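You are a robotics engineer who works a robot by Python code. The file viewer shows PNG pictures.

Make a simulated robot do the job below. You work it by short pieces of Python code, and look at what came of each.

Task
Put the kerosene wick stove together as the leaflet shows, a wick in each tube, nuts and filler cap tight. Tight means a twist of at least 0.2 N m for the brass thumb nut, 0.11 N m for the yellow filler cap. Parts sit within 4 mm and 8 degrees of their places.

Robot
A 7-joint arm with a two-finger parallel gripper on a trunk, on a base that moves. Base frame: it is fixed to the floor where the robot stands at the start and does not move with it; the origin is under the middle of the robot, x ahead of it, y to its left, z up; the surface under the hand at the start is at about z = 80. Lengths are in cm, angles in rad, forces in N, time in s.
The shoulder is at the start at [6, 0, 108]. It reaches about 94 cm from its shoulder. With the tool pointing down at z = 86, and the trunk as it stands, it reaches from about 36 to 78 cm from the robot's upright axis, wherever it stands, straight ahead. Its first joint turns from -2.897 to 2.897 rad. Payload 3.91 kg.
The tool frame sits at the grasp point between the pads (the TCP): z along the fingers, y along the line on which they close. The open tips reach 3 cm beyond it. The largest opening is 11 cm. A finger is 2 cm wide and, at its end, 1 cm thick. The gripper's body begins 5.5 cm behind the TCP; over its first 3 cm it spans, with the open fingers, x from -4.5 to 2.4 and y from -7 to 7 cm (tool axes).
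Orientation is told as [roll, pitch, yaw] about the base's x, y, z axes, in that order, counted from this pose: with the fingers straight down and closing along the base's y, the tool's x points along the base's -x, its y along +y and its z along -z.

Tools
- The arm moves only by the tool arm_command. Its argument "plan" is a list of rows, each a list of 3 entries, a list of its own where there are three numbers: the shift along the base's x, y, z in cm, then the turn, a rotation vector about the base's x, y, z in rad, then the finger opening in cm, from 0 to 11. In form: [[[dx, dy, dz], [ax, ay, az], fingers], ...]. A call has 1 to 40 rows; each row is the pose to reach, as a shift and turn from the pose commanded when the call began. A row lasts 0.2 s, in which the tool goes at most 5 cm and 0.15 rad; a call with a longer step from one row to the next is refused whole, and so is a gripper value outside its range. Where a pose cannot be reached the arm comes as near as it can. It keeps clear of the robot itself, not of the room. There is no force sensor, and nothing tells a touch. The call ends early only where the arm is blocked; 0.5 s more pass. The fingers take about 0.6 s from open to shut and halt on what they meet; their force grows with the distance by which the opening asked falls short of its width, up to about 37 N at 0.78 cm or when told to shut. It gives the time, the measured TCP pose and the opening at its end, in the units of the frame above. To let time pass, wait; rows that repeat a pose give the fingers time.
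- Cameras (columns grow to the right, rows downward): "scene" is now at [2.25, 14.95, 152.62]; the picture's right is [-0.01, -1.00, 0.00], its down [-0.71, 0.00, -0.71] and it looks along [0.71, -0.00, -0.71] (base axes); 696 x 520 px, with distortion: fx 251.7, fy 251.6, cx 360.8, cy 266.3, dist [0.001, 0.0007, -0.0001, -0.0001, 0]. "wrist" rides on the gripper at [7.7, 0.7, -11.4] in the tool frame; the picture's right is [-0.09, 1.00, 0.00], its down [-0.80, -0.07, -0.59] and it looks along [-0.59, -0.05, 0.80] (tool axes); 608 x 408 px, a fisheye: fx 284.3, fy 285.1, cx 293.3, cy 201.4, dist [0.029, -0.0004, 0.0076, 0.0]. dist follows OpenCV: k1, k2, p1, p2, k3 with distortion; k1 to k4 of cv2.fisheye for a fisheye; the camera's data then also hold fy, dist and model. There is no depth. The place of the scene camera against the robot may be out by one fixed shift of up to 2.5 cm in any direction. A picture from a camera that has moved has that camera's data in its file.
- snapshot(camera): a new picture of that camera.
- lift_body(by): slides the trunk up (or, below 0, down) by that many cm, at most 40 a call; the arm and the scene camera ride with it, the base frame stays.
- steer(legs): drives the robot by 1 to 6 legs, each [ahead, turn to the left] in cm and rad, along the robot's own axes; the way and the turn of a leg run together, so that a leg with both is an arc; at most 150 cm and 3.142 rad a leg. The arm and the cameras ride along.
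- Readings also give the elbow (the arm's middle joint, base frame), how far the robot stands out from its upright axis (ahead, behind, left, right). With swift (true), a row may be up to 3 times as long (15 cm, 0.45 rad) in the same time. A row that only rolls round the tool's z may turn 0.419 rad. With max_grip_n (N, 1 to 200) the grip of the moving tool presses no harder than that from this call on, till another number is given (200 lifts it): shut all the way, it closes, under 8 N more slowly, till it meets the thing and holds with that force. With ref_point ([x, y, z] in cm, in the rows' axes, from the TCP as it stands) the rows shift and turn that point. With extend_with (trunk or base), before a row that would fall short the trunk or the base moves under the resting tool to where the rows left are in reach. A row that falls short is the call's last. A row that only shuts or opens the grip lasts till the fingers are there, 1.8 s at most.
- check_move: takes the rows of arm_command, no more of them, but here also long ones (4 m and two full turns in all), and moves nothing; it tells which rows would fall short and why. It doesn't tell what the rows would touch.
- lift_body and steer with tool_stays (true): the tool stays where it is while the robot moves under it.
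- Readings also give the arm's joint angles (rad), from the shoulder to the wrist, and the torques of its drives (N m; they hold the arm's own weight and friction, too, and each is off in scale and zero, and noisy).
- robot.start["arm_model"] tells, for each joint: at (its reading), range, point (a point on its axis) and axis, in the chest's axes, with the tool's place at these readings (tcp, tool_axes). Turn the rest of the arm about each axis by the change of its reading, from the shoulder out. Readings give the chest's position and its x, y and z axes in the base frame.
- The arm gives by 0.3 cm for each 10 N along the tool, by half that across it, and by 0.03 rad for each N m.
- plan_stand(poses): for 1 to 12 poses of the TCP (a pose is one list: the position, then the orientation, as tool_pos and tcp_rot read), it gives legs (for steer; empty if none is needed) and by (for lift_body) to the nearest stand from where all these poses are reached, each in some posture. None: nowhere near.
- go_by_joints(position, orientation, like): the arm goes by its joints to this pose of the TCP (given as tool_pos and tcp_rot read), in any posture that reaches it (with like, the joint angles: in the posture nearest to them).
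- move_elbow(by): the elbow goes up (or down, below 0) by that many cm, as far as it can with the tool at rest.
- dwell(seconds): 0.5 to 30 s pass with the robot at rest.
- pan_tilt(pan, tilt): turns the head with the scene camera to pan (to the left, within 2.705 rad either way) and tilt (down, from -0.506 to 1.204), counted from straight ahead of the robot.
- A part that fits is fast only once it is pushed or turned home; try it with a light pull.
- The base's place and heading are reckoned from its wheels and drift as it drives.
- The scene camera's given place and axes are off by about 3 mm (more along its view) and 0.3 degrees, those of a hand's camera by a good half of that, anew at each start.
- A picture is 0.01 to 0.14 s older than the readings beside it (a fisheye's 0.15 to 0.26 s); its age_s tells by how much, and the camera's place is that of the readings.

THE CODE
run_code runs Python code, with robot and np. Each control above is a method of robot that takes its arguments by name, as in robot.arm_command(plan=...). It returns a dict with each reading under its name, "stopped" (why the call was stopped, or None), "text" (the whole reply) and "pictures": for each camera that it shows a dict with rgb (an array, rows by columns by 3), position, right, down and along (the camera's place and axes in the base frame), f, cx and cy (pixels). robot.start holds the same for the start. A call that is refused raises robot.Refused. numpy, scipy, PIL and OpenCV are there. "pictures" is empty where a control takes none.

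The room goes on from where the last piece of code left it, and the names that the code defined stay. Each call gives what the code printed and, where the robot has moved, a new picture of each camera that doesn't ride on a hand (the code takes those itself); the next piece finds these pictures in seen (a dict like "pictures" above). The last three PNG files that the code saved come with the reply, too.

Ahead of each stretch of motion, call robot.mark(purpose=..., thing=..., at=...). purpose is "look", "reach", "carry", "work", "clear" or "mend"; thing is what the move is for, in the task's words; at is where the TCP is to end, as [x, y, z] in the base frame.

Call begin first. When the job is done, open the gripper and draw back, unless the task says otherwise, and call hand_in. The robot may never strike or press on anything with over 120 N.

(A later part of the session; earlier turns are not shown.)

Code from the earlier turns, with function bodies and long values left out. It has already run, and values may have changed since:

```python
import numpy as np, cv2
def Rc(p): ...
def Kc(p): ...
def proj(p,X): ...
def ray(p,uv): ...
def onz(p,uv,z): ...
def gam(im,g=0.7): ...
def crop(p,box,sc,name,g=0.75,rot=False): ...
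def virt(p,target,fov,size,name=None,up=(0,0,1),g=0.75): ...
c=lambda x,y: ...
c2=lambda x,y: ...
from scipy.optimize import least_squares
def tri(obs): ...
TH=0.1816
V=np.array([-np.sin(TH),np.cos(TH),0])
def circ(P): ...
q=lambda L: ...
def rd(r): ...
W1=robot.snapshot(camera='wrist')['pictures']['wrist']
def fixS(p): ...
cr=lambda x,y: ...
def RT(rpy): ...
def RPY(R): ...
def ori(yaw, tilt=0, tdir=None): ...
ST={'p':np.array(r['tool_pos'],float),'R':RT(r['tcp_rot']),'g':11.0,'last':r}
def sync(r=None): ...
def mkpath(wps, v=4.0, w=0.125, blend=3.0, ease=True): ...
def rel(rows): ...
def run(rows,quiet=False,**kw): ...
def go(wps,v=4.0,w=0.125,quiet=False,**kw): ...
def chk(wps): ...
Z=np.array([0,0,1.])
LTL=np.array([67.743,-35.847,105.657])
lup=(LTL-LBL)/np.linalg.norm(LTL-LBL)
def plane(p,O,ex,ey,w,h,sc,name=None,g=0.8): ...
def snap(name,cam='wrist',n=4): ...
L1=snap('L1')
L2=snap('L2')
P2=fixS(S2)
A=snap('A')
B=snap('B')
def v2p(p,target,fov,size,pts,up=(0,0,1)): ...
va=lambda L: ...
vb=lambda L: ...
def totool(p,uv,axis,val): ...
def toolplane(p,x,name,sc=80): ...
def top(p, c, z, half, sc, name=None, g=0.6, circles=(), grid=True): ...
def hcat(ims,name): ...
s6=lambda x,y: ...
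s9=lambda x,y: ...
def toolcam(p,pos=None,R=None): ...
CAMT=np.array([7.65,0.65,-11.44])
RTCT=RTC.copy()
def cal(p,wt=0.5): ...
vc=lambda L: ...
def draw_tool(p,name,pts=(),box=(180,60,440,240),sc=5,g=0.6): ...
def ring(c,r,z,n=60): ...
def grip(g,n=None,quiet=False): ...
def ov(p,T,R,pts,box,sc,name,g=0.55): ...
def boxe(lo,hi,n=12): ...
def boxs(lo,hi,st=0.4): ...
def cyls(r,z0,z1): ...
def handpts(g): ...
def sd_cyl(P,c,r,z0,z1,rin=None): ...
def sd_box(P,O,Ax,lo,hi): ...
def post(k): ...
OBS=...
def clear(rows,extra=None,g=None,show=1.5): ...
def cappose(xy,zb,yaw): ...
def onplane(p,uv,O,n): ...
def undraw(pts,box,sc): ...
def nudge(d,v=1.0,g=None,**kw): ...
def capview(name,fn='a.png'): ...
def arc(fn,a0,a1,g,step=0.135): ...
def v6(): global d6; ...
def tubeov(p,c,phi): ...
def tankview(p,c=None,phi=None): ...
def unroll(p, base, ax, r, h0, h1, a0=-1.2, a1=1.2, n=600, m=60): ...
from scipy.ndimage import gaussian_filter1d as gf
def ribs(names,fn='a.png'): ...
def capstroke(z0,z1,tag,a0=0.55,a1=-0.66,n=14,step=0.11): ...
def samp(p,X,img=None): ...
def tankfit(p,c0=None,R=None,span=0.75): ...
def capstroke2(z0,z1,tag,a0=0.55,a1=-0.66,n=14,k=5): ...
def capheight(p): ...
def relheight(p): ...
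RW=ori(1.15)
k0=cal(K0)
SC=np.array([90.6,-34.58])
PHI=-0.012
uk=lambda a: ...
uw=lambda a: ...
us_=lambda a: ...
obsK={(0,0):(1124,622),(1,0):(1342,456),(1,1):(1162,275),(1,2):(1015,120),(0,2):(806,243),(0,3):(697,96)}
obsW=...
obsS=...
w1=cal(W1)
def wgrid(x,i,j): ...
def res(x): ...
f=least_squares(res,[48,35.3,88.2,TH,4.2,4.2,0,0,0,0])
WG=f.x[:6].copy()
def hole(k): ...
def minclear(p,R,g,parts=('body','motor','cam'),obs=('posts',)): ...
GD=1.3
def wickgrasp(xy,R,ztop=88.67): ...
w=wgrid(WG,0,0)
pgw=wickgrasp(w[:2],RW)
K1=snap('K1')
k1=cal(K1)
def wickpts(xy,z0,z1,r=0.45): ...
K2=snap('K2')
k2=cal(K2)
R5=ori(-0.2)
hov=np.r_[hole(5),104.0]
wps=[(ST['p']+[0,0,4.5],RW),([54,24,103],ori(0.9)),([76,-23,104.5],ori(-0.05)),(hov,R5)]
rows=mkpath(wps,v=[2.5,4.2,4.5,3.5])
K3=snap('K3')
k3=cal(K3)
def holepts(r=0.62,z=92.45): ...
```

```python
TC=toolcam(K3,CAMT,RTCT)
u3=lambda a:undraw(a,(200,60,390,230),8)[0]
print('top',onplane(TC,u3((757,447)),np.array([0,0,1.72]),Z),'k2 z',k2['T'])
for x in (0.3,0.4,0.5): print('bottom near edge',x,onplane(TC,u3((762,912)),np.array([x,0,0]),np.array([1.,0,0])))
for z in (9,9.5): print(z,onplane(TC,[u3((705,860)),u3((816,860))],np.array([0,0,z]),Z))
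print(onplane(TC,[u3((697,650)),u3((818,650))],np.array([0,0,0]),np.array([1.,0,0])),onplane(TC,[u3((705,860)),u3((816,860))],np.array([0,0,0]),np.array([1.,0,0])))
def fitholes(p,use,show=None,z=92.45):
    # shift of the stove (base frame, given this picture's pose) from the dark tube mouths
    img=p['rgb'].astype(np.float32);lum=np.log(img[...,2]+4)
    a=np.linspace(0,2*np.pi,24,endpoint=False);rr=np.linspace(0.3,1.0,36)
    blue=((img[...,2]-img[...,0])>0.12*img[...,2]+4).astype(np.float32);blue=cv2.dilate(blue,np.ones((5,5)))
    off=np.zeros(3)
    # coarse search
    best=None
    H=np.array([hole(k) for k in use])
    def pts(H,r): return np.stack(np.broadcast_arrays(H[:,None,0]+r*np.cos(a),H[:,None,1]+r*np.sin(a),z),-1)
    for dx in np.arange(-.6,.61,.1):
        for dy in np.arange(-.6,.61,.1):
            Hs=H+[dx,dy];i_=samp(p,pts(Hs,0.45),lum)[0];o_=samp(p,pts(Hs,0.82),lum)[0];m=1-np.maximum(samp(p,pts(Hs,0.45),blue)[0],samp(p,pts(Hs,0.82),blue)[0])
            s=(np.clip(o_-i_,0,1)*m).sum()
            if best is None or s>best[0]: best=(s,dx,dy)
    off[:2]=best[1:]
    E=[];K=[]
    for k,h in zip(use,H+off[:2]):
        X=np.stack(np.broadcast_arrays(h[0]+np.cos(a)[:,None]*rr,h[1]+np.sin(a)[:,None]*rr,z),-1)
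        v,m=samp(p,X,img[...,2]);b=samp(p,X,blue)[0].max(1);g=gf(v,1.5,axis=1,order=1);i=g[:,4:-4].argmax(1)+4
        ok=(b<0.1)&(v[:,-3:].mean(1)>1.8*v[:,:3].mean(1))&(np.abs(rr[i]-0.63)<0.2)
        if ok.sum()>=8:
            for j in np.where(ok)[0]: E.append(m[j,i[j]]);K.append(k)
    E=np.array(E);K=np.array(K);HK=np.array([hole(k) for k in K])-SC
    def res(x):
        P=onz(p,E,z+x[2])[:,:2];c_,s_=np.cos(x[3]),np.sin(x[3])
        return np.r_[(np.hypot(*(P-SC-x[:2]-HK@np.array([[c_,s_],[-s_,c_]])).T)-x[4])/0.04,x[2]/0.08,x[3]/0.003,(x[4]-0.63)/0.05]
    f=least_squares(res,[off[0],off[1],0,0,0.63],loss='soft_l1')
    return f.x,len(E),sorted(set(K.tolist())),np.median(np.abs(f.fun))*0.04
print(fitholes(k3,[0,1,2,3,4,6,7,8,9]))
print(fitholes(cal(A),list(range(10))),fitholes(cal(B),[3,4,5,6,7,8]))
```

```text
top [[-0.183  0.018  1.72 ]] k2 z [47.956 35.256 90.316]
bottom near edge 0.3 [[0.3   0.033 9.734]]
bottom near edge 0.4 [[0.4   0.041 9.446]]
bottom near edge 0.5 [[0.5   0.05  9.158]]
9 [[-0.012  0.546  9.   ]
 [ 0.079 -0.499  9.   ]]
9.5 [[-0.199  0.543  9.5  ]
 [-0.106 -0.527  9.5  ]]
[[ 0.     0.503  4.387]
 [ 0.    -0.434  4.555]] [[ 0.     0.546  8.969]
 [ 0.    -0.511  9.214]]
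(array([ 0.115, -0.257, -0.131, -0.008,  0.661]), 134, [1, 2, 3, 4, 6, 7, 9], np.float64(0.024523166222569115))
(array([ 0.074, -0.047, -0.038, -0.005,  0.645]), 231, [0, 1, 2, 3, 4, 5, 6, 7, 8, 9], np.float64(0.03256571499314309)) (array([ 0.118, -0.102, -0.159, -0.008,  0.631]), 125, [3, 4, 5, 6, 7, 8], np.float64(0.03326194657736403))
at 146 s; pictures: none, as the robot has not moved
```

```python
def holeat(k,x):
    d=hole(k)-SC;c_,s_=np.cos(x[3]),np.sin(x[3]);return np.r_[SC+x[:2]+[c_*d[0]-s_*d[1],s_*d[0]+c_*d[1]],92.45+x[2]]
xf=fitholes(k3,[0,1,2,3,4,6,7,8,9])[0]
tip=k3['T']+k3['R']@np.array([-0.18,0.02,9.72]);h=holeat(5,xf);d=h-tip;print(tip,h,d)
p0=ST['p'].copy()
go([(p0+[d[0],d[1],d[2]+0.7],None),(p0+[d[0],d[1],d[2]-1.2],None)],v=[1.0,0.7])
K4=snap('K4');k4=cal(K4)
draw_tool(k4,'a.png',[(holepts(),'red')],box=(200,60,390,230),sc=8)
print(fitholes(k4,[0,1,2,3,4,6,7,8,9]))
```

```text
[ 86.158 -34.754  94.357] [ 86.115 -34.745  92.319] [-0.042  0.009 -2.038]
t 147.3 pos [85.9, -34.67, 100.9] rot [-0.003, -0.004, -0.195] gap 0.9 err [-0.06 -0.15  0.14] [-0.004 -0.003  0.005] 
  q [0.169, 0.864, -0.642, 1.215, 0.508, 1.213, -0.426] tau [-0.01, -32.69, -4.25, -8.7, 0.02, 0.5, -0.12]
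(array([-0.063, -0.161, -0.107, -0.007,  0.658]), 121, [1, 2, 3, 4, 6, 7, 9], np.float64(0.023778337397231956))
at 147 s; pictures: scene, a.png
```

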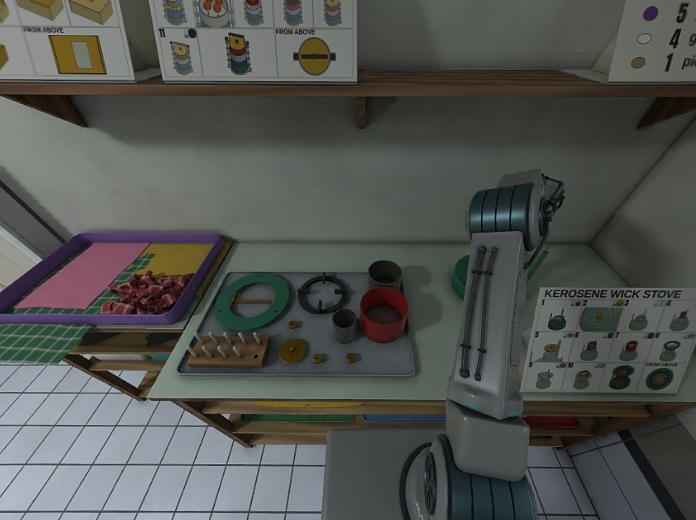

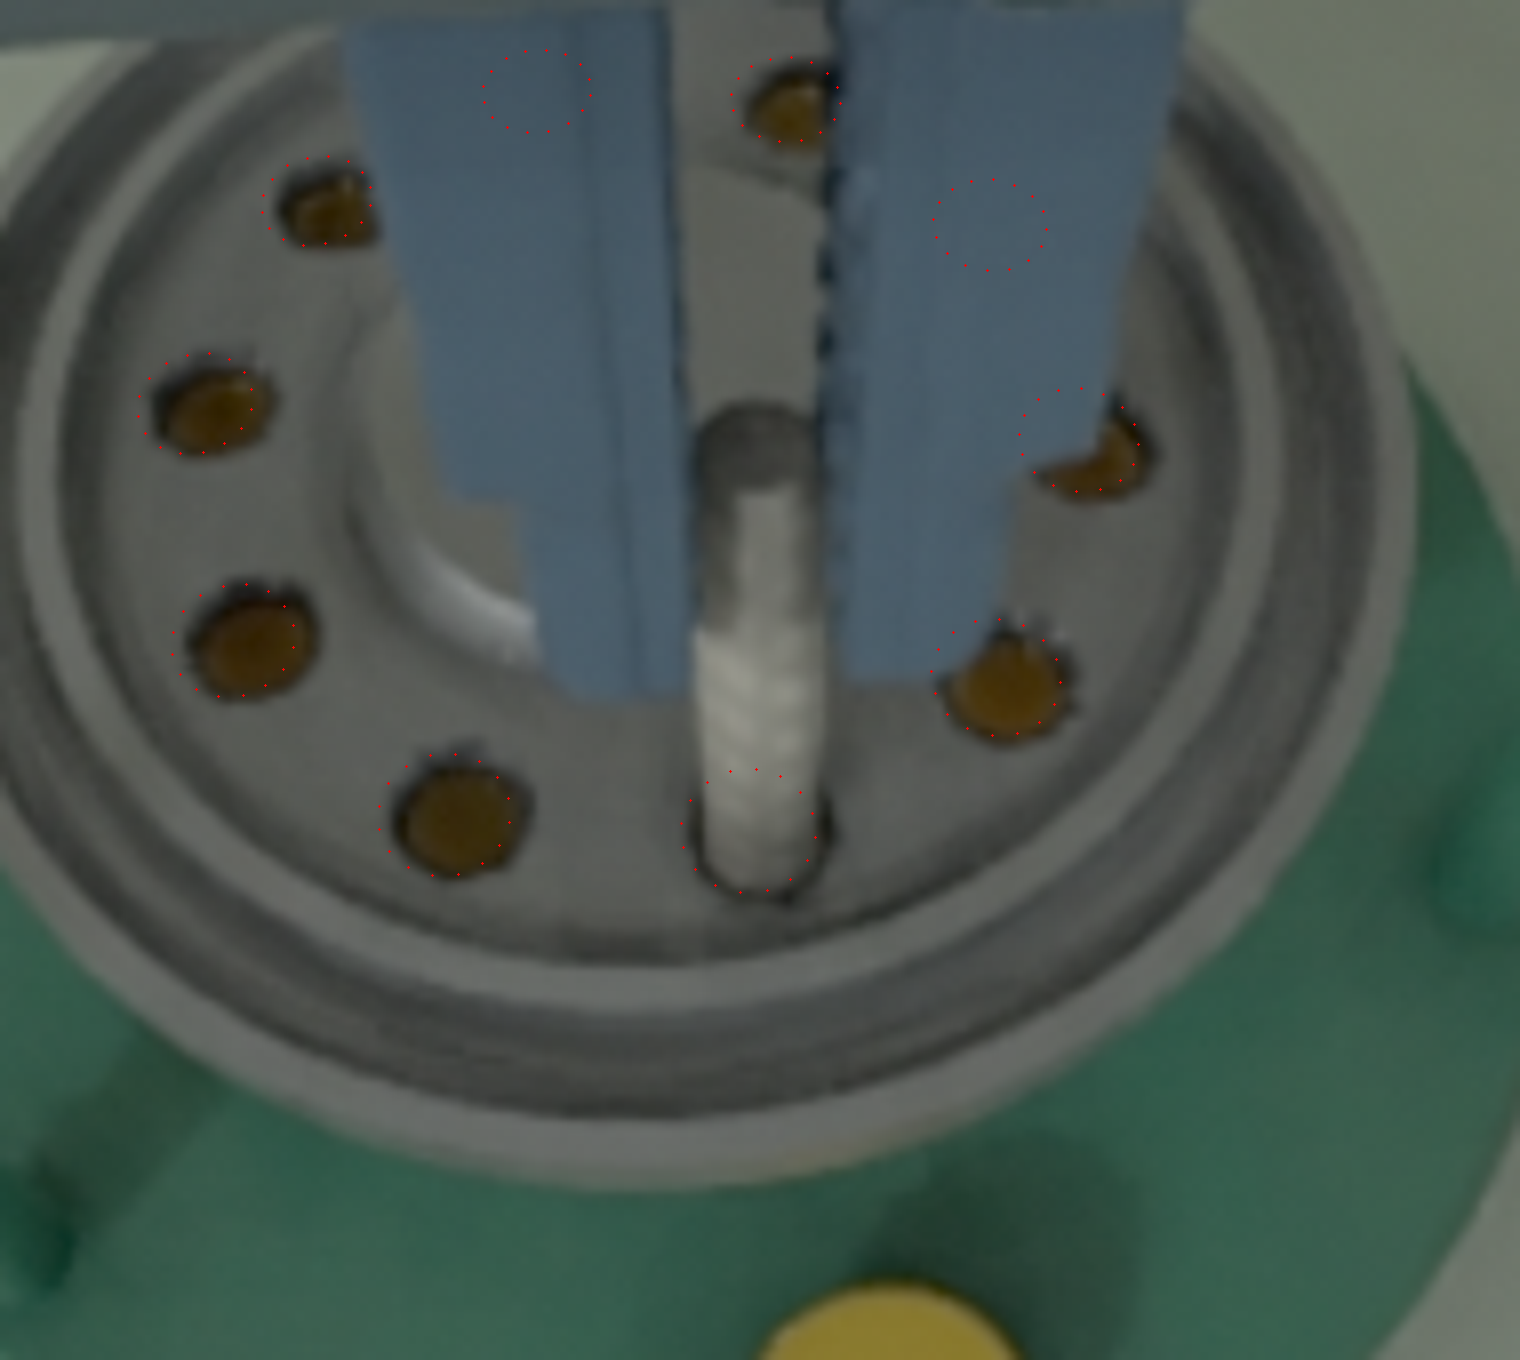

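```python
p0=ST['p'].copy()
go([(p0+[-0.06,0,-1],None),(np.r_[p0[0]-0.06,p0[1],96.4],None)],v=[1.2,1.5])
K5=snap('K5');k5=cal(K5)
draw_tool(k5,'a.png',[(holepts(),'red')],box=(180,60,410,230),sc=7)
```

```text
t 148.6 pos [86.0, -34.62, 96.65] rot [0.002, -0.005, -0.195] gap 0.9 err [ 0.1  -0.1   0.25] [ 0.001 -0.005  0.005] 
  q [0.166, 0.915, -0.642, 1.257, 0.553, 1.14, -0.457] tau [0.87, -28.48, -3.67, -5.14, -0.23, 0.97, -0.04]
at 149 s; pictures: scene, a.png
```

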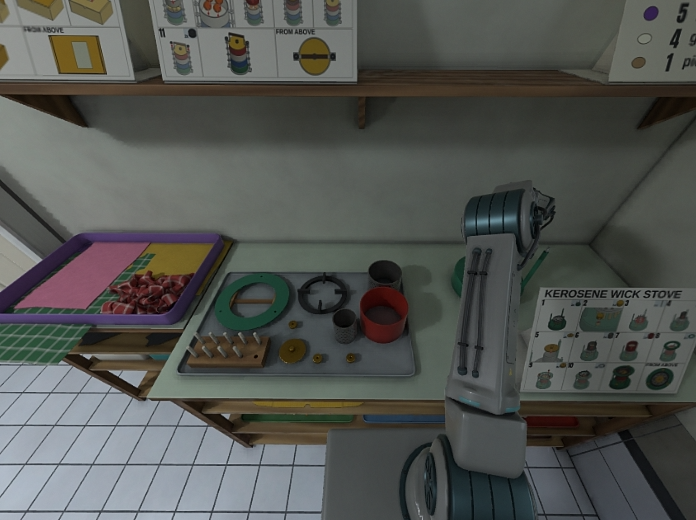

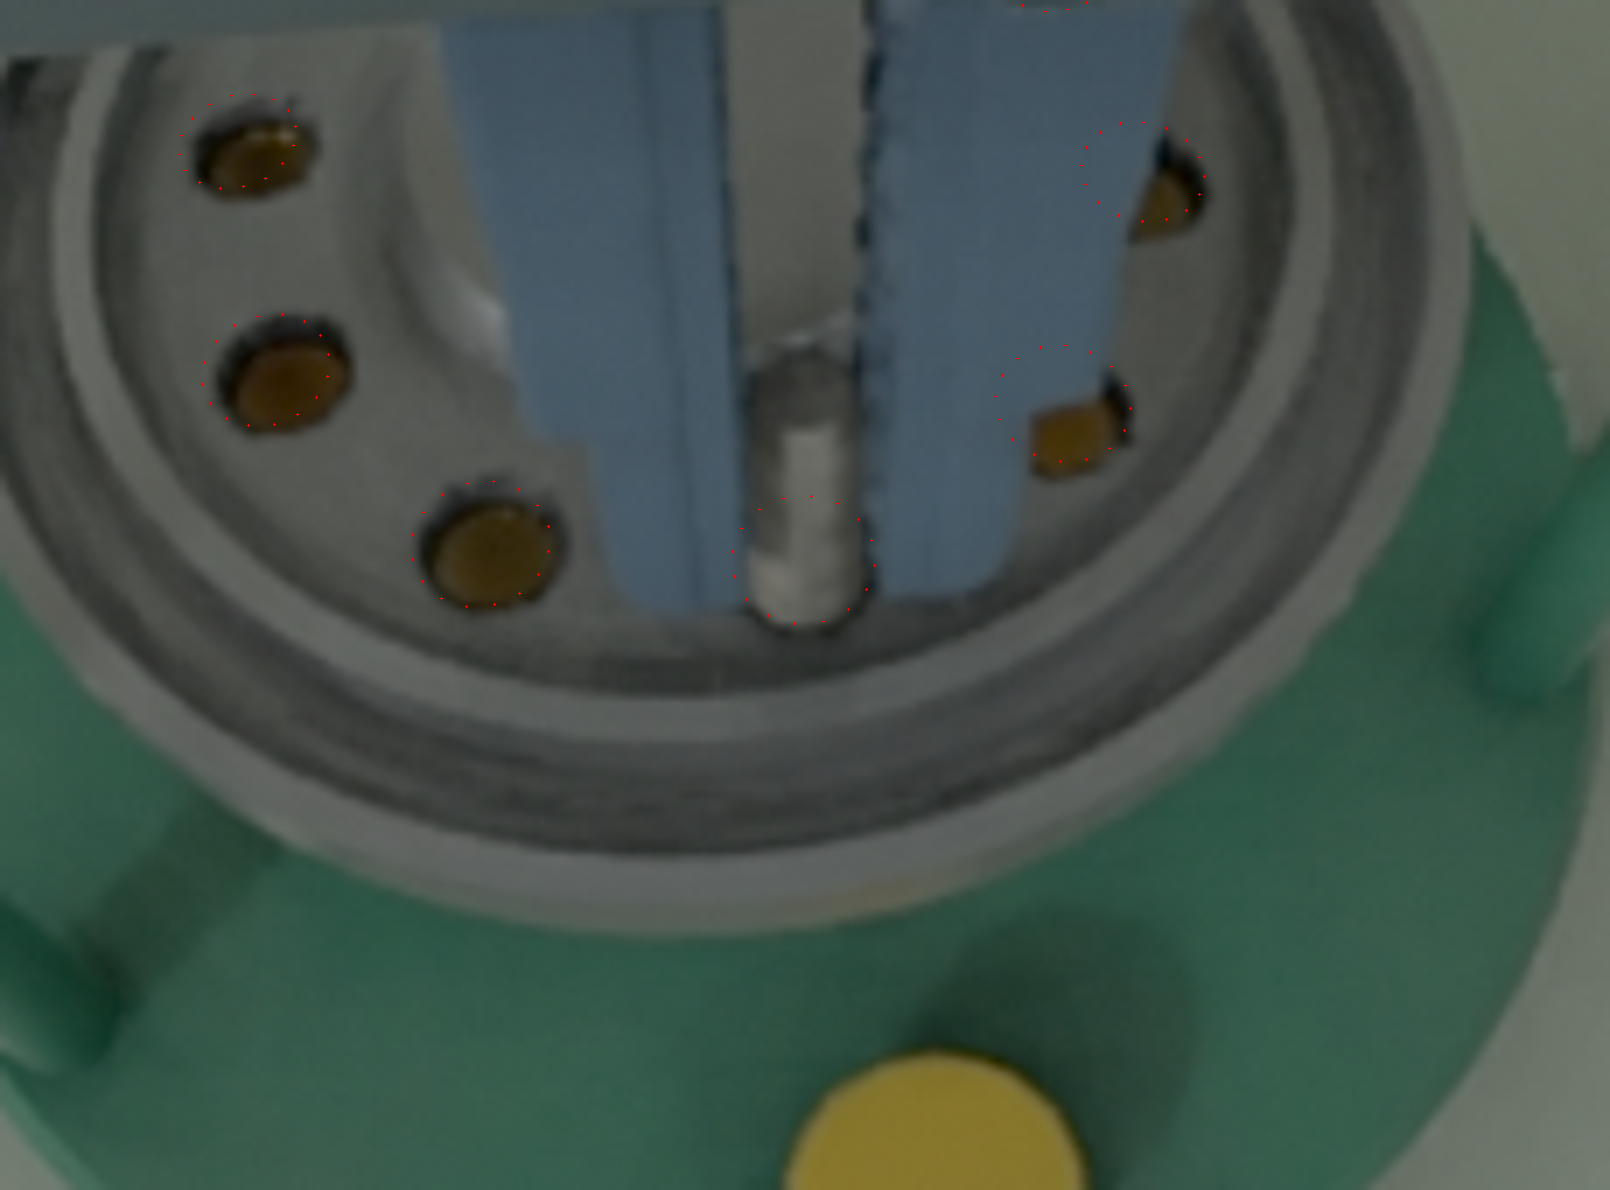

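```python
grip(1.7)
K6=snap('K6');k6=cal(K6)
draw_tool(k6,'a.png',[(holepts(),'red')],box=(220,90,370,210),sc=8)
```

```text
t 149.2 pos [85.72, -34.57, 96.38] rot [-0.003, 0.004, -0.195] gap 1.69 err [-0.18 -0.05 -0.02] [-0.002  0.005  0.005] 
  q [0.162, 0.918, -0.644, 1.26, 0.548, 1.14, -0.456] tau [0.9, -34.61, -6.09, -10.9, 0.0, 0.02, -0.02]
at 149 s; pictures: scene, a.png
```

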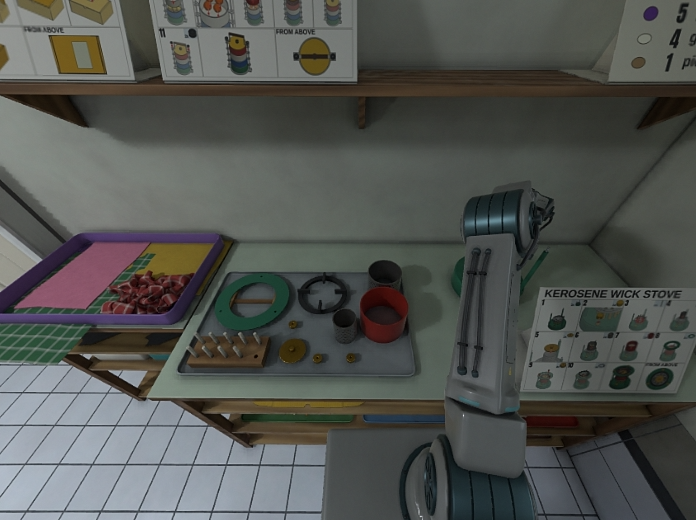

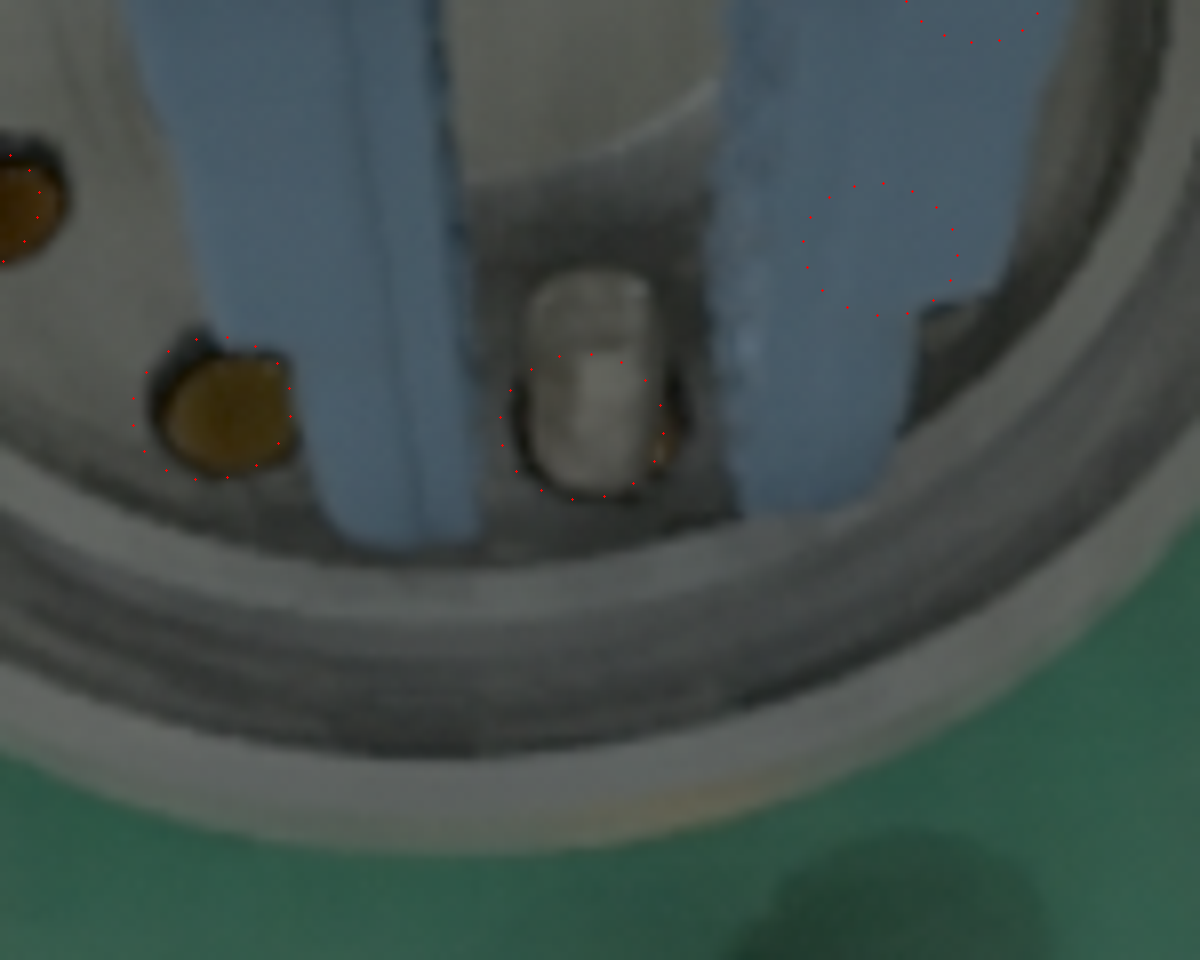

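```python
x6=fitholes(k6,[1,2,3,4,6,7,8,9]);print(x6)
def stub(p,uv,h):
    d=ray(p,uv)[0];o=p['position'];t=((h[:2]-o[:2])@d[:2])/(d[:2]@d[:2]);X=o+d*t;return X[2]-h[2],X[:2]-h[:2]
h6=holeat(5,x6[0]);print(h6,k6['T'],(h6-k6['T'])@k6['R'])
print(stub(k6,undraw((590,310),(220,90,370,210),8),h6))
x5=fitholes(k5,[1,2,3,4,6,7,8,9]);h5=holeat(5,x5[0]);print(x5,(h5-k5['T'])@k5['R'],stub(k5,undraw((803,392),(180,60,410,230),7),h5))
x4=fitholes(k4,[0,1,2,3,4,6,7,8,9]);h4=holeat(5,x4[0]);print((h4-k4['T'])@k4['R'],(h-k3['T'])@k3['R'])
plane(L1,LTL-13*V-15.2*lup,-V,-lup,6,4.5,200,'a.png',g=0.6);
im=plane(L2,LTL-34*V-5.5*lup,-V,-lup,6,4.5,200,'b.png',g=0.6);
```

```text
(array([ 0.064, -0.193, -0.096, -0.003,  0.684]), 53, [2, 3, 4], np.float64(0.01666615755951867))
[ 86.064 -34.705  92.354] [ 85.705 -34.598  96.366] [-0.389 -0.027  4.01 ]
(np.float64(1.636640542370543), array([0.022, 0.078]))
(array([ 0.131, -0.109, -0.414, -0.006,  0.683]), 82, [2, 3, 4, 6, 7], np.float64(0.017986254527110446)) [-0.112 -0.011  4.603] (np.float64(2.9598990847810995), array([0.006, 0.021]))
[-0.025 -0.005  8.524] [-0.129  0.023 11.758]
at 149 s; pictures: a.png, b.png
```

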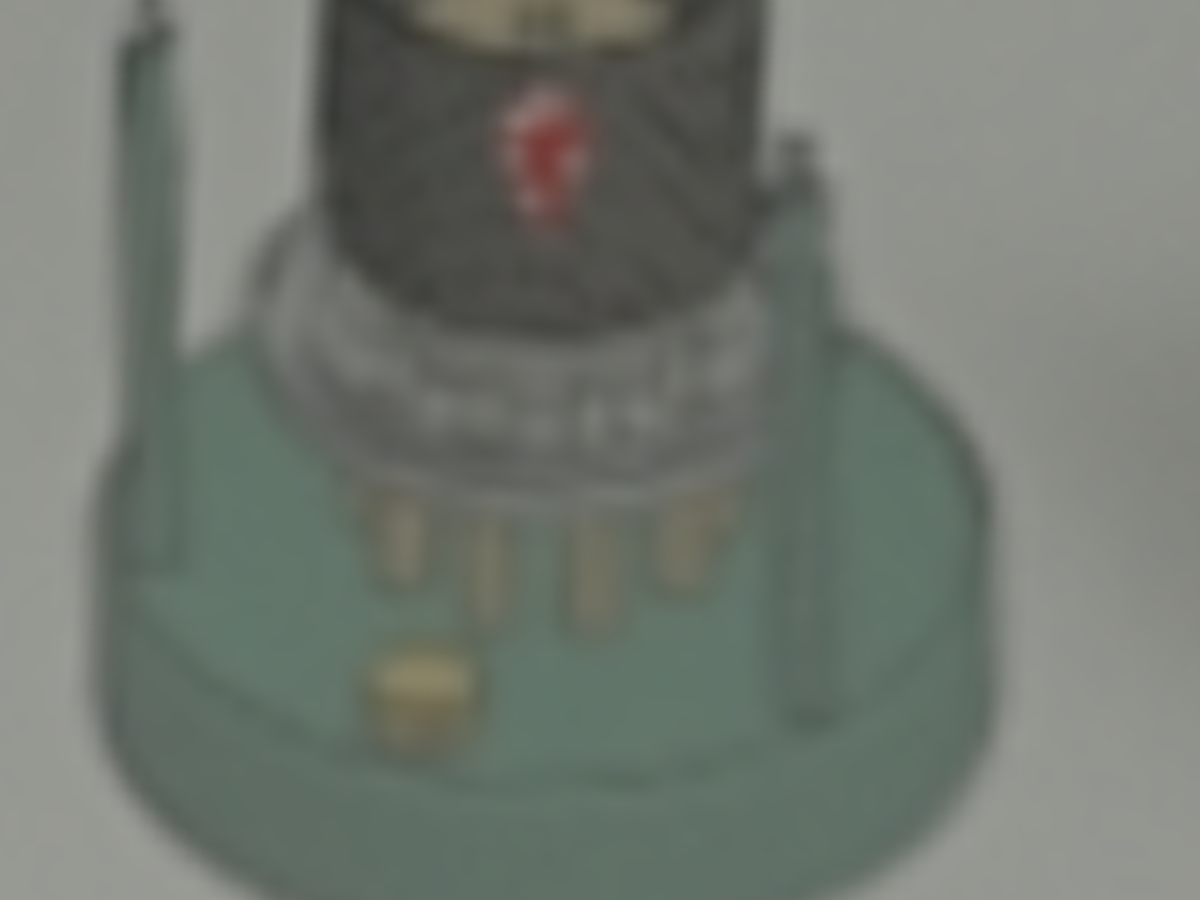

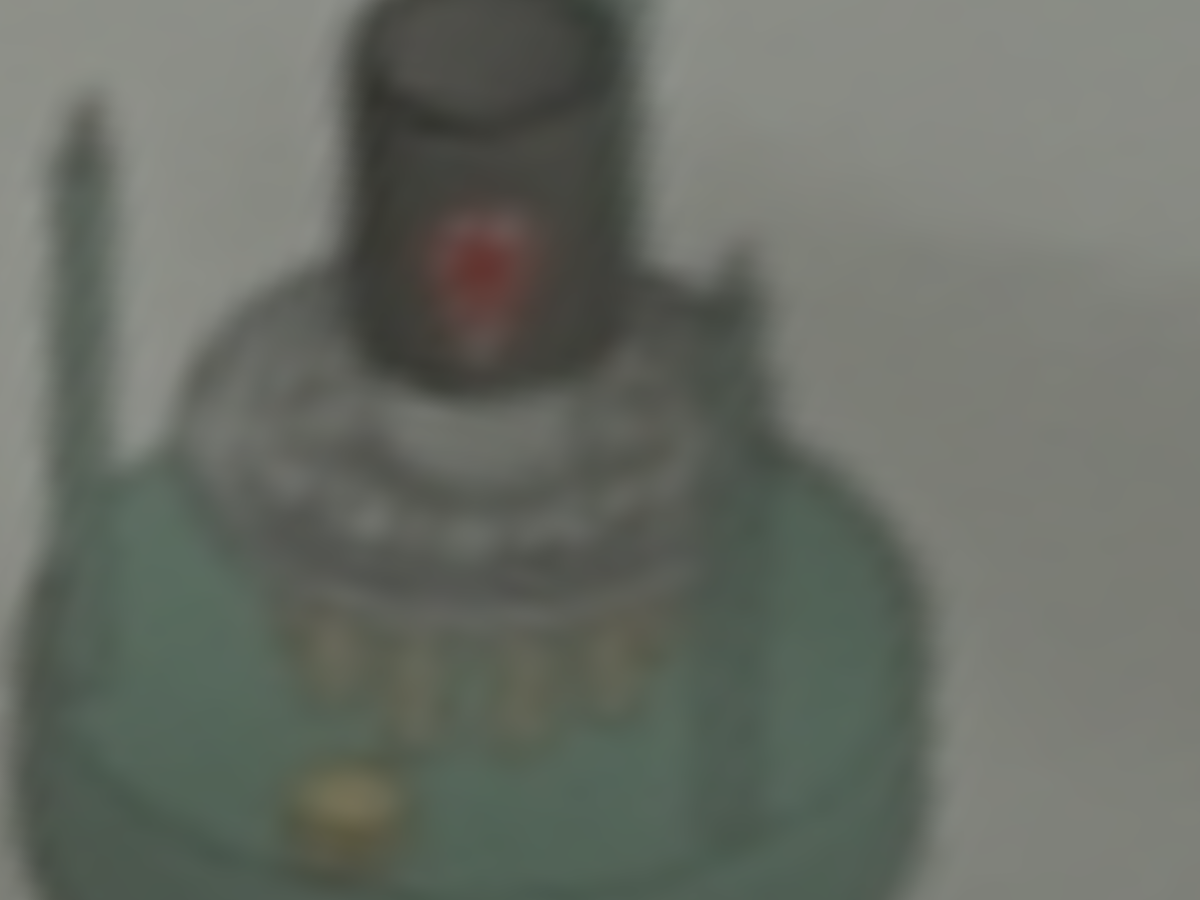

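```python
SC=np.array([90.66,-34.74]);PHI=-0.018;ZP=92.35;GD=1.0;LW=8.0
FILLED=[5]
def fitholes(p,use,wick=None):
    z=ZP;img=p['rgb'].astype(np.float32);lum=np.log(img[...,2]+4)
    a=np.linspace(0,2*np.pi,32,endpoint=False);rr=np.linspace(0.35,0.95,31)
    mask=((img[...,2]-img[...,0])>0.15*img[...,2]+4).astype(np.uint8)
    if wick is not None:
        cv2.fillConvexPoly(mask,cv2.convexHull(proj(p,wick).astype(np.float32)).round().astype(np.int32),1)
    mask=cv2.dilate(mask,np.ones((3,3))).astype(np.float32)
    H=np.array([hole(k) for k in use]);best=None
    def pts(H,r): return np.stack(np.broadcast_arrays(H[:,None,0]+r*np.cos(a),H[:,None,1]+r*np.sin(a),z),-1)
    for dx in np.arange(-.5,.51,.1):
        for dy in np.arange(-.5,.51,.1):
            Hs=H+[dx,dy];i_=samp(p,pts(Hs,0.5),lum)[0];o_=samp(p,pts(Hs,0.8),lum)[0];m=1-np.maximum(samp(p,pts(Hs,0.5),mask)[0],samp(p,pts(Hs,0.8),mask)[0])
            s=(np.clip(o_-i_,0,1)*m).sum()
            if best is None or s>best[0]: best=(s,dx,dy)
    off=np.array(best[1:]);E=[];K=[]
    for k,h in zip(use,H+off):
        X=np.stack(np.broadcast_arrays(h[0]+np.cos(a)[:,None]*rr,h[1]+np.sin(a)[:,None]*rr,z),-1)
        v,m=samp(p,X,img[...,2]);b=samp(p,X,mask)[0].max(1);g=gf(v,1.5,axis=1,order=1);i=g[:,3:-3].argmax(1)+3
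        ok=(b<0.1)&(v[:,-3:].mean(1)>1.7*v[:,:3].mean(1))&(np.abs(rr[i]-0.65)<0.2)
        if ok.sum()>=9:
            for j in np.where(ok)[0]: E.append(m[j,i[j]]);K.append(k)
    E=np.array(E);K=np.array(K);HK=np.array([hole(k) for k in K])-SC
    def res(x):
        P=onz(p,E,z+x[2])[:,:2];c_,s_=np.cos(x[3]),np.sin(x[3])
        return np.r_[(np.hypot(*(P-SC-x[:2]-HK@np.array([[c_,s_],[-s_,c_]])).T)-x[4])/0.08,x[2]/0.03,x[3]/0.002,(x[4]-0.655)/0.015]
    f=least_squares(res,[off[0],off[1],0,0,0.655],loss='soft_l1')
    return f.x,len(E),sorted(set(K.tolist())),E
def holeat(k,x):
    d=hole(k)-SC;c_,s_=np.cos(x[3]),np.sin(x[3]);return np.r_[SC+x[:2]+[c_*d[0]-s_*d[1],s_*d[0]+c_*d[1]],ZP+x[2]]
def fittip(p,tip0):
    # centre of the wick's lower end (base frame), at the known height, from its outline
    az=np.arctan2(*(p['position'][:2]-tip0[:2])[::-1]);e=np.array([np.cos(az),np.sin(az),0]);t=np.array([-e[1],e[0],0])
    img=p['rgb'][...,0].astype(np.float32)
    s=np.linspace(-1.1,1.1,111);X=tip0+np.linspace(0.6,2.6,9)[:,None,None]*Z+s[None,:,None]*t
    g=gf(samp(p,X,img)[0].mean(0),2,order=1)
    sc=[(g[i]-g[i+w],i,w) for w in range(47,56) for i in range(3,108-w)];_,i,w=max(sc);dy=(s[i]+s[i+w])/2
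    s2=np.linspace(-0.2,1.2,71);a=np.linspace(-.2,.2,5)
    X=tip0+t*dy+a[:,None,None]*t+(s2[None,:,None]-a[:,None,None]**2)*e
    g=gf(samp(p,X,img)[0].mean(0),2,order=1);dx=s2[g[3:-3].argmin()+3]-0.48
    return tip0+t*dy+e*dx,round(s[i+w]-s[i],2)
def safe(rows,held=None,g=None,lim=0.6,skip=()):
    m=(99,None)
    for i,(p,R,gg) in enumerate(rows):
        H=handpts(gg if g is None else g)
        if held is not None: H['held']=held
        for hn,pts in H.items():
            P=p+pts@R.T
            for on,f in OBS.items():
                if (hn,on) in skip: continue
                d=f(P).min()
                if d<m[0]: m=(round(float(d),2),(hn,on,i))
    print('clearance',m,len(rows),'rows');assert m[0]>lim
WK={}
def fetch(i,j,tau=0,yaw=1.15):
    w=wgrid(WG,i,j);R=ori(yaw,np.radians(tau));pg=wickgrasp(w[:2],R)
    p0=ST['p'];up=np.r_[p0[:2],101.3]
    rows=mkpath([(up,ST['R'],1.7),([78,-29,102.5],ori(0.0,np.radians(tau)/2),2.0),(pg+[4,-10,9],ori(yaw-0.15,np.radians(tau)),2.2),(pg+[0,0,2.8],R),(pg,R)],v=[2.5,4,4.6,3.8,1.6])
    safe(rows,skip=[('finger','burner')])
    robot.mark(purpose='reach',thing='wick',at=[float(x) for x in pg])
    run(rows,quiet=True);o=grip(0,10,quiet=True);p=cal(snap('G%d%d'%(i,j)))
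    T=(p['T']+ST['p'])/2
    WK.update(tip=R.T@(np.r_[w[:2],88.67-LW]-T)*[1,0,1],ax=R.T@Z,pick=p,tau=tau,w=w)
    print('gap',o['finger_gap'],'tip in tool',WK['tip'])
def carry(k,yaw):
    tau=np.radians(WK['tau']);R=ori(yaw,tau);hov=np.r_[hole(k),ZP+2.3]-R@WK['tip'];p0=ST['p'];y0=RPY(ST['R'])[2]
    via=np.r_[78.5,-29.5,95.2]-ori(yaw*0.6,tau)@WK['tip']
    rows=mkpath([(p0+[0,0,4.6],ST['R']),(np.r_[p0[:2]+[5,-11],hov[2]-1],ori(y0-0.2,tau)),(via,ori(yaw*0.6,tau)),(hov,R)],v=[2.5,4.2,4.6,3.4])
    held=np.concatenate([ring((0,0),0.5,0,12)+WK['tip']+WK['ax']*h_ for h_ in np.arange(0,8,1.)]);WK['held']=held
    safe(rows[2:],held,1.0)
    robot.mark(purpose='carry',thing='wick',at=[float(x) for x in hov-[0,0,8.3]])
    run(rows);WK['k']=k;return sight()
def sight():
    k=WK['k'];p=cal(snap('H%d'%k));tip0=p['T']+p['R']@WK['tip']
    tip,wd=fittip(p,tip0);wp=np.r_[ring(tip[:2],0.55,tip[2],12),ring(tip0[:2],0.55,tip[2]+8,12)]
    x,n,ks,E=fitholes(p,[i for i in range(10) if i not in FILLED],wp);h=holeat(k,x)
    WK['d']=h-tip;WK['dtop']=h-tip0;print('tip dev',(tip-tip0)[:2],'w',wd,'holes',x,n,ks,'move',WK['d'])
    draw_tool(p,'a.png',[(np.concatenate([ring(holeat(i,x),0.655,ZP+x[2],14) for i in range(10)]),'red'),(ring(tip,0.48,tip[2],14),'blue'),(onz(p,E,ZP),'lime')],box=(190,50,400,210),sc=6)
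    return p
def insert():
    d=WK['d'];dt=WK['dtop'];p0=ST['p'].copy();R=ST['R'];dz=d[2]-(LW-GD-1.05)-0.0
    dm=0.5*(d+dt)
    go([(p0+[d[0],d[1],d[2]+0.7],R),(p0+[d[0],d[1],d[2]-1.2],R),(p0+[dm[0],dm[1],dz],R)],v=[1.2,0.9,1.8])
    robot.mark(purpose='clear',thing='wick',at=[float(x) for x in ST['p']+[0,0,5]])
    grip(1.7);FILLED.append(WK['k']);p=cal(snap('I%d'%WK['k']))
    draw_tool(p,'b.png',[(ring(hole(WK['k']),0.45,94.0,14),'red')],box=(200,80,390,220),sc=5)
fetch(1,0);carry(4,-0.8);
```

```text
clearance (2.52, ('body', 'posts', 0)) 24 rows
gap 0.93 tip in tool [-0.052  0.    10.127]
clearance (1.35, ('held', 'burner', 20)) 21 rows
t 160.7 pos [87.05, -32.04, 105.05] rot [0.005, 0.002, -0.8] gap 0.94 err [ 0.1  -0.11  0.27] [ 0.005 -0.002 -0.   ] 
  q [0.08, 0.871, -0.777, 1.145, 0.59, 1.342, 0.192] tau [0.45, -34.03, -5.54, -11.0, 0.14, -0.1, -0.08]
tip dev [ 0.09  -0.029] w 0.98 holes [ 0.116 -0.057  0.014 -0.007  0.659] 167 [0, 1, 2, 3, 4, 6, 8] move [ 0.059 -0.02  -2.495]
at 161 s; pictures: scene, a.png
```

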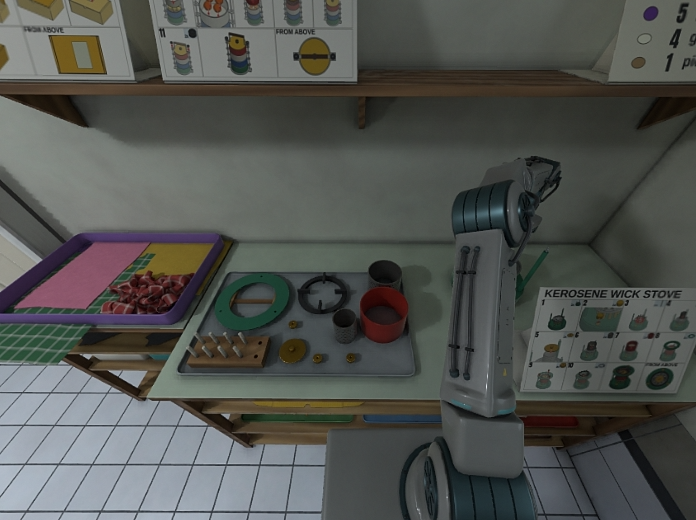

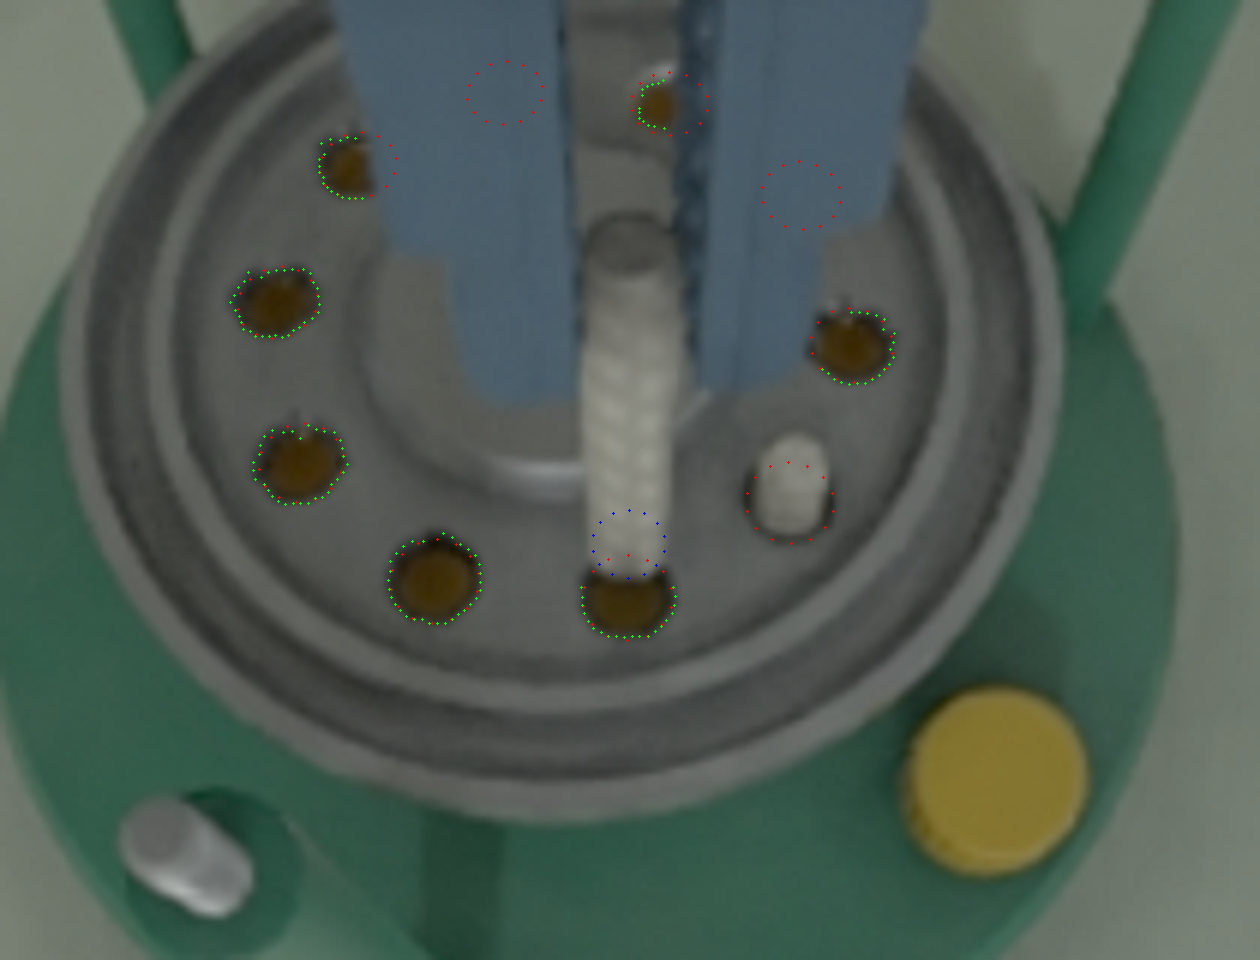

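```python
_fittip=fittip
def fittip(p,tip0):
    tip,w=_fittip(p,tip0);e=p['position'][:2]-tip0[:2];e/=np.linalg.norm(e);return tip+np.r_[0.06*e,0],w
WK['d']=WK['d']+np.array([0.04,-0.04,0])
insert()
```

```text
t 163.2 pos [87.11, -32.08, 96.42] rot [0.005, 0.001, -0.798] gap 0.94 err [ 0.04 -0.09  0.09] [ 0.004 -0.003  0.002] 
  q [0.072, 0.962, -0.756, 1.239, 0.66, 1.185, 0.138] tau [-0.52, -35.48, -6.08, -9.4, 0.24, 0.2, 0.0]
t 163.8 pos [87.13, -31.95, 96.49] rot [0.003, 0.001, -0.798] gap 1.72 err [0.06 0.04 0.16] [ 0.003 -0.001  0.002] 
  q [0.068, 0.962, -0.757, 1.243, 0.66, 1.183, 0.138] tau [0.77, -35.57, -6.46, -10.56, 0.1, 0.07, -0.1]
at 164 s; pictures: scene, b.png
```

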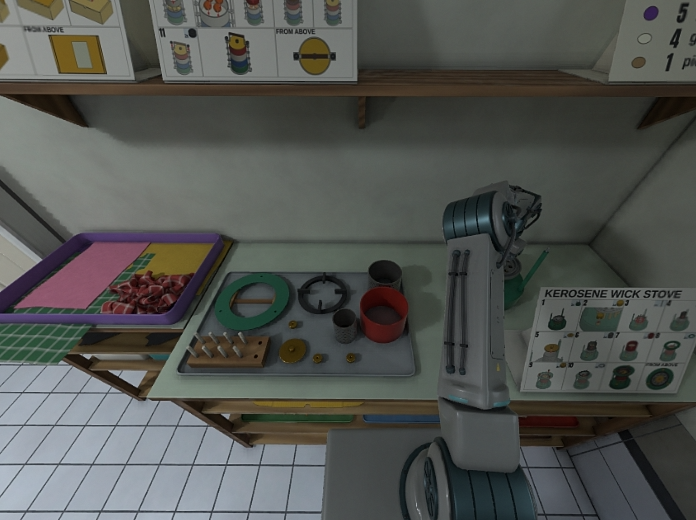

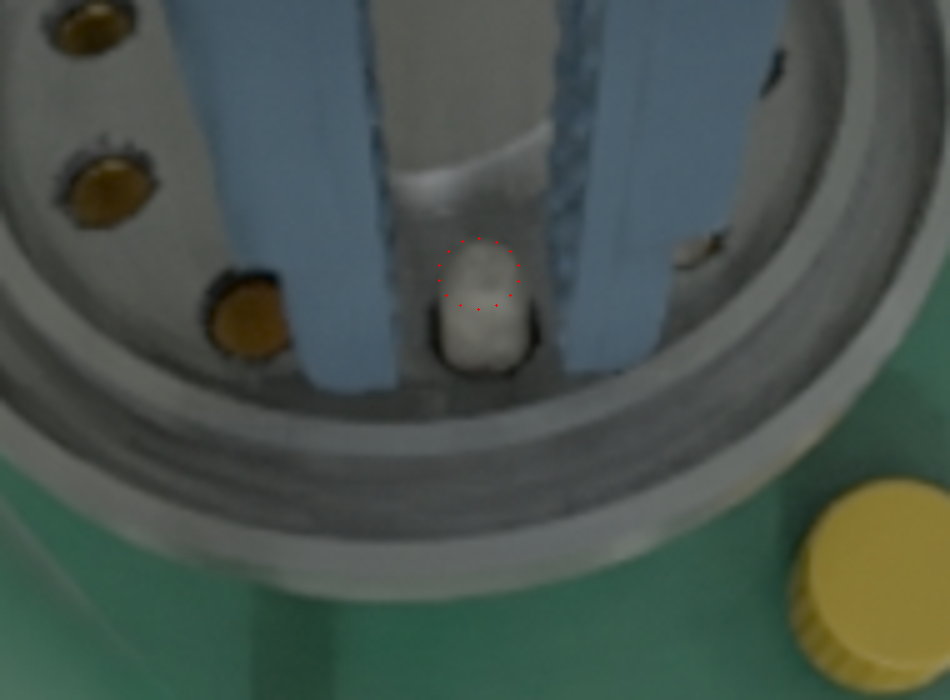

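```python
fetch(0,1);carry(3,-0.45);
```

```text
clearance (2.12, ('body', 'posts', 3)) 29 rows
gap 0.86 tip in tool [ 0.033  0.    10.006]
clearance (1.35, ('held', 'burner', 21)) 22 rows
t 176.9 pos [89.51, -30.33, 104.65] rot [0.002, 0.003, -0.448] gap 0.86 err [ 0.16  0.02 -0.01] [0.003 0.002 0.002] 
  q [0.115, 0.915, -0.7, 1.021, 0.55, 1.374, -0.072] tau [0.0, -36.36, -5.55, -10.64, 0.03, 0.0, -0.07]
tip dev [0.104 0.02 ] w 1.02 holes [-0.01   0.    -0.012 -0.002  0.644] 124 [2, 3, 6, 7, 8] move [-0.206 -0.122 -2.284]
at 177 s; pictures: scene, a.png
```

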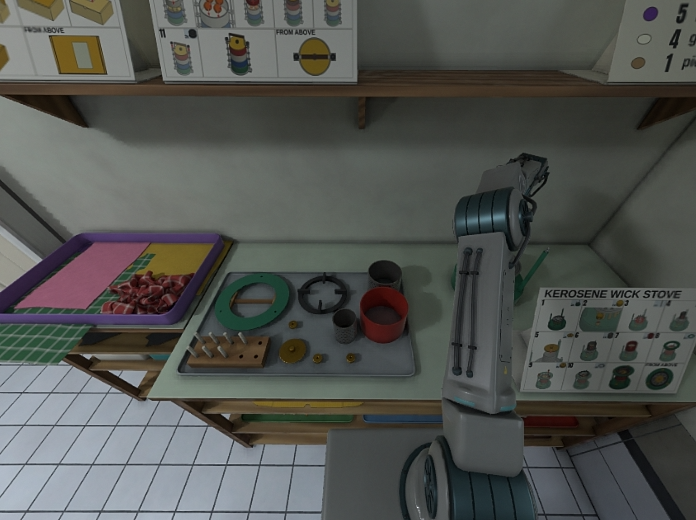

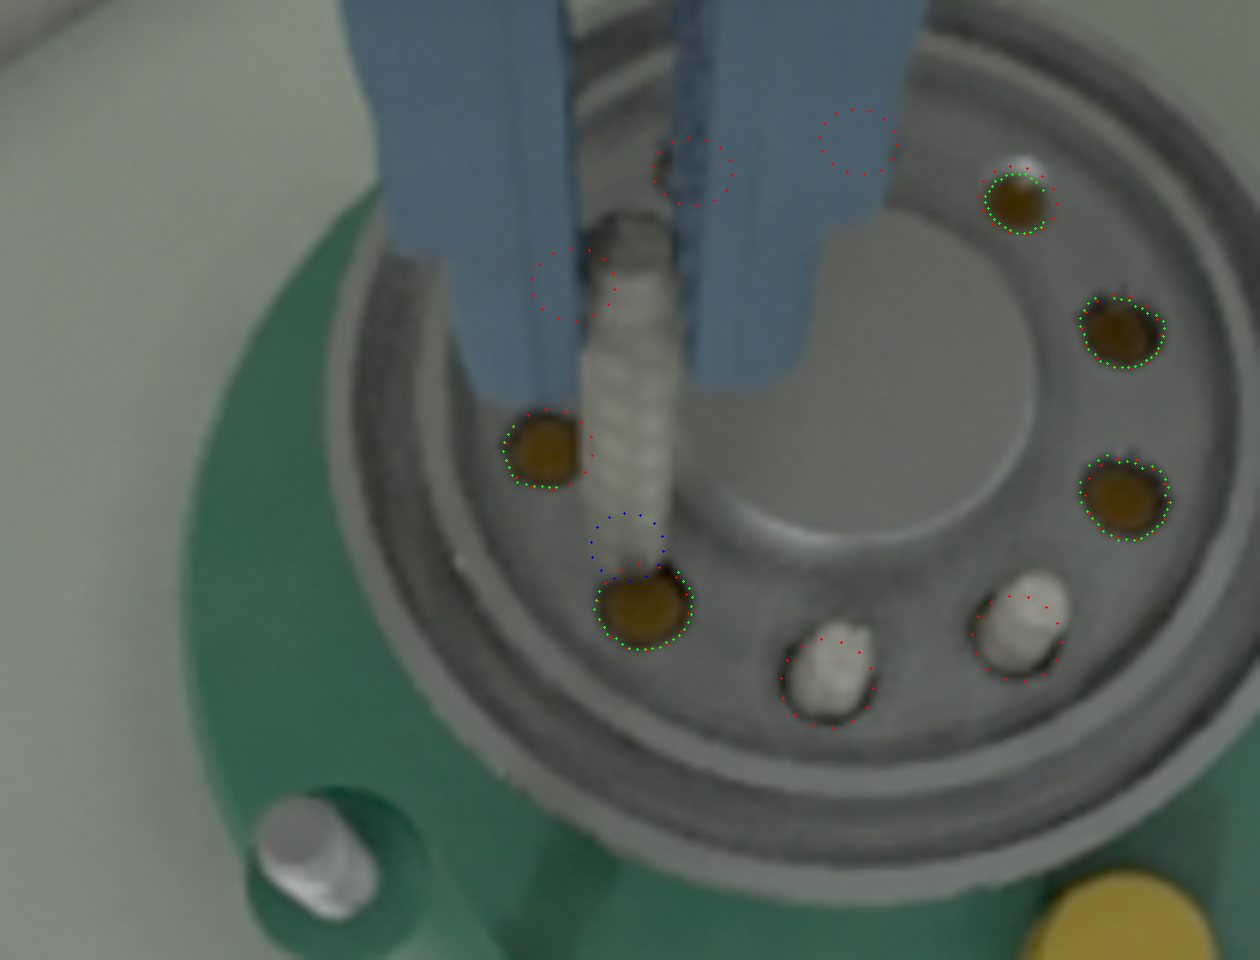

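```python
insert()
```

```text
t 178.8 pos [89.36, -30.53, 96.53] rot [0.003, 0.0, -0.45] gap 0.86 err [ 0.17 -0.06  0.11] [ 0.003 -0.001  0.   ] 
  q [0.103, 0.986, -0.681, 1.136, 0.6, 1.206, -0.122] tau [1.42, -31.78, -5.35, -7.61, -0.23, 0.34, 0.01]
t 179.4 pos [89.22, -30.49, 96.32] rot [0.003, 0.0, -0.45] gap 1.62 err [ 0.03 -0.02 -0.1 ] [ 0.003 -0.001  0.   ] 
  q [0.101, 0.986, -0.679, 1.143, 0.6, 1.203, -0.124] tau [0.54, -36.51, -5.54, -9.49, -0.01, -0.08, -0.09]
at 179 s; pictures: scene, b.png
```

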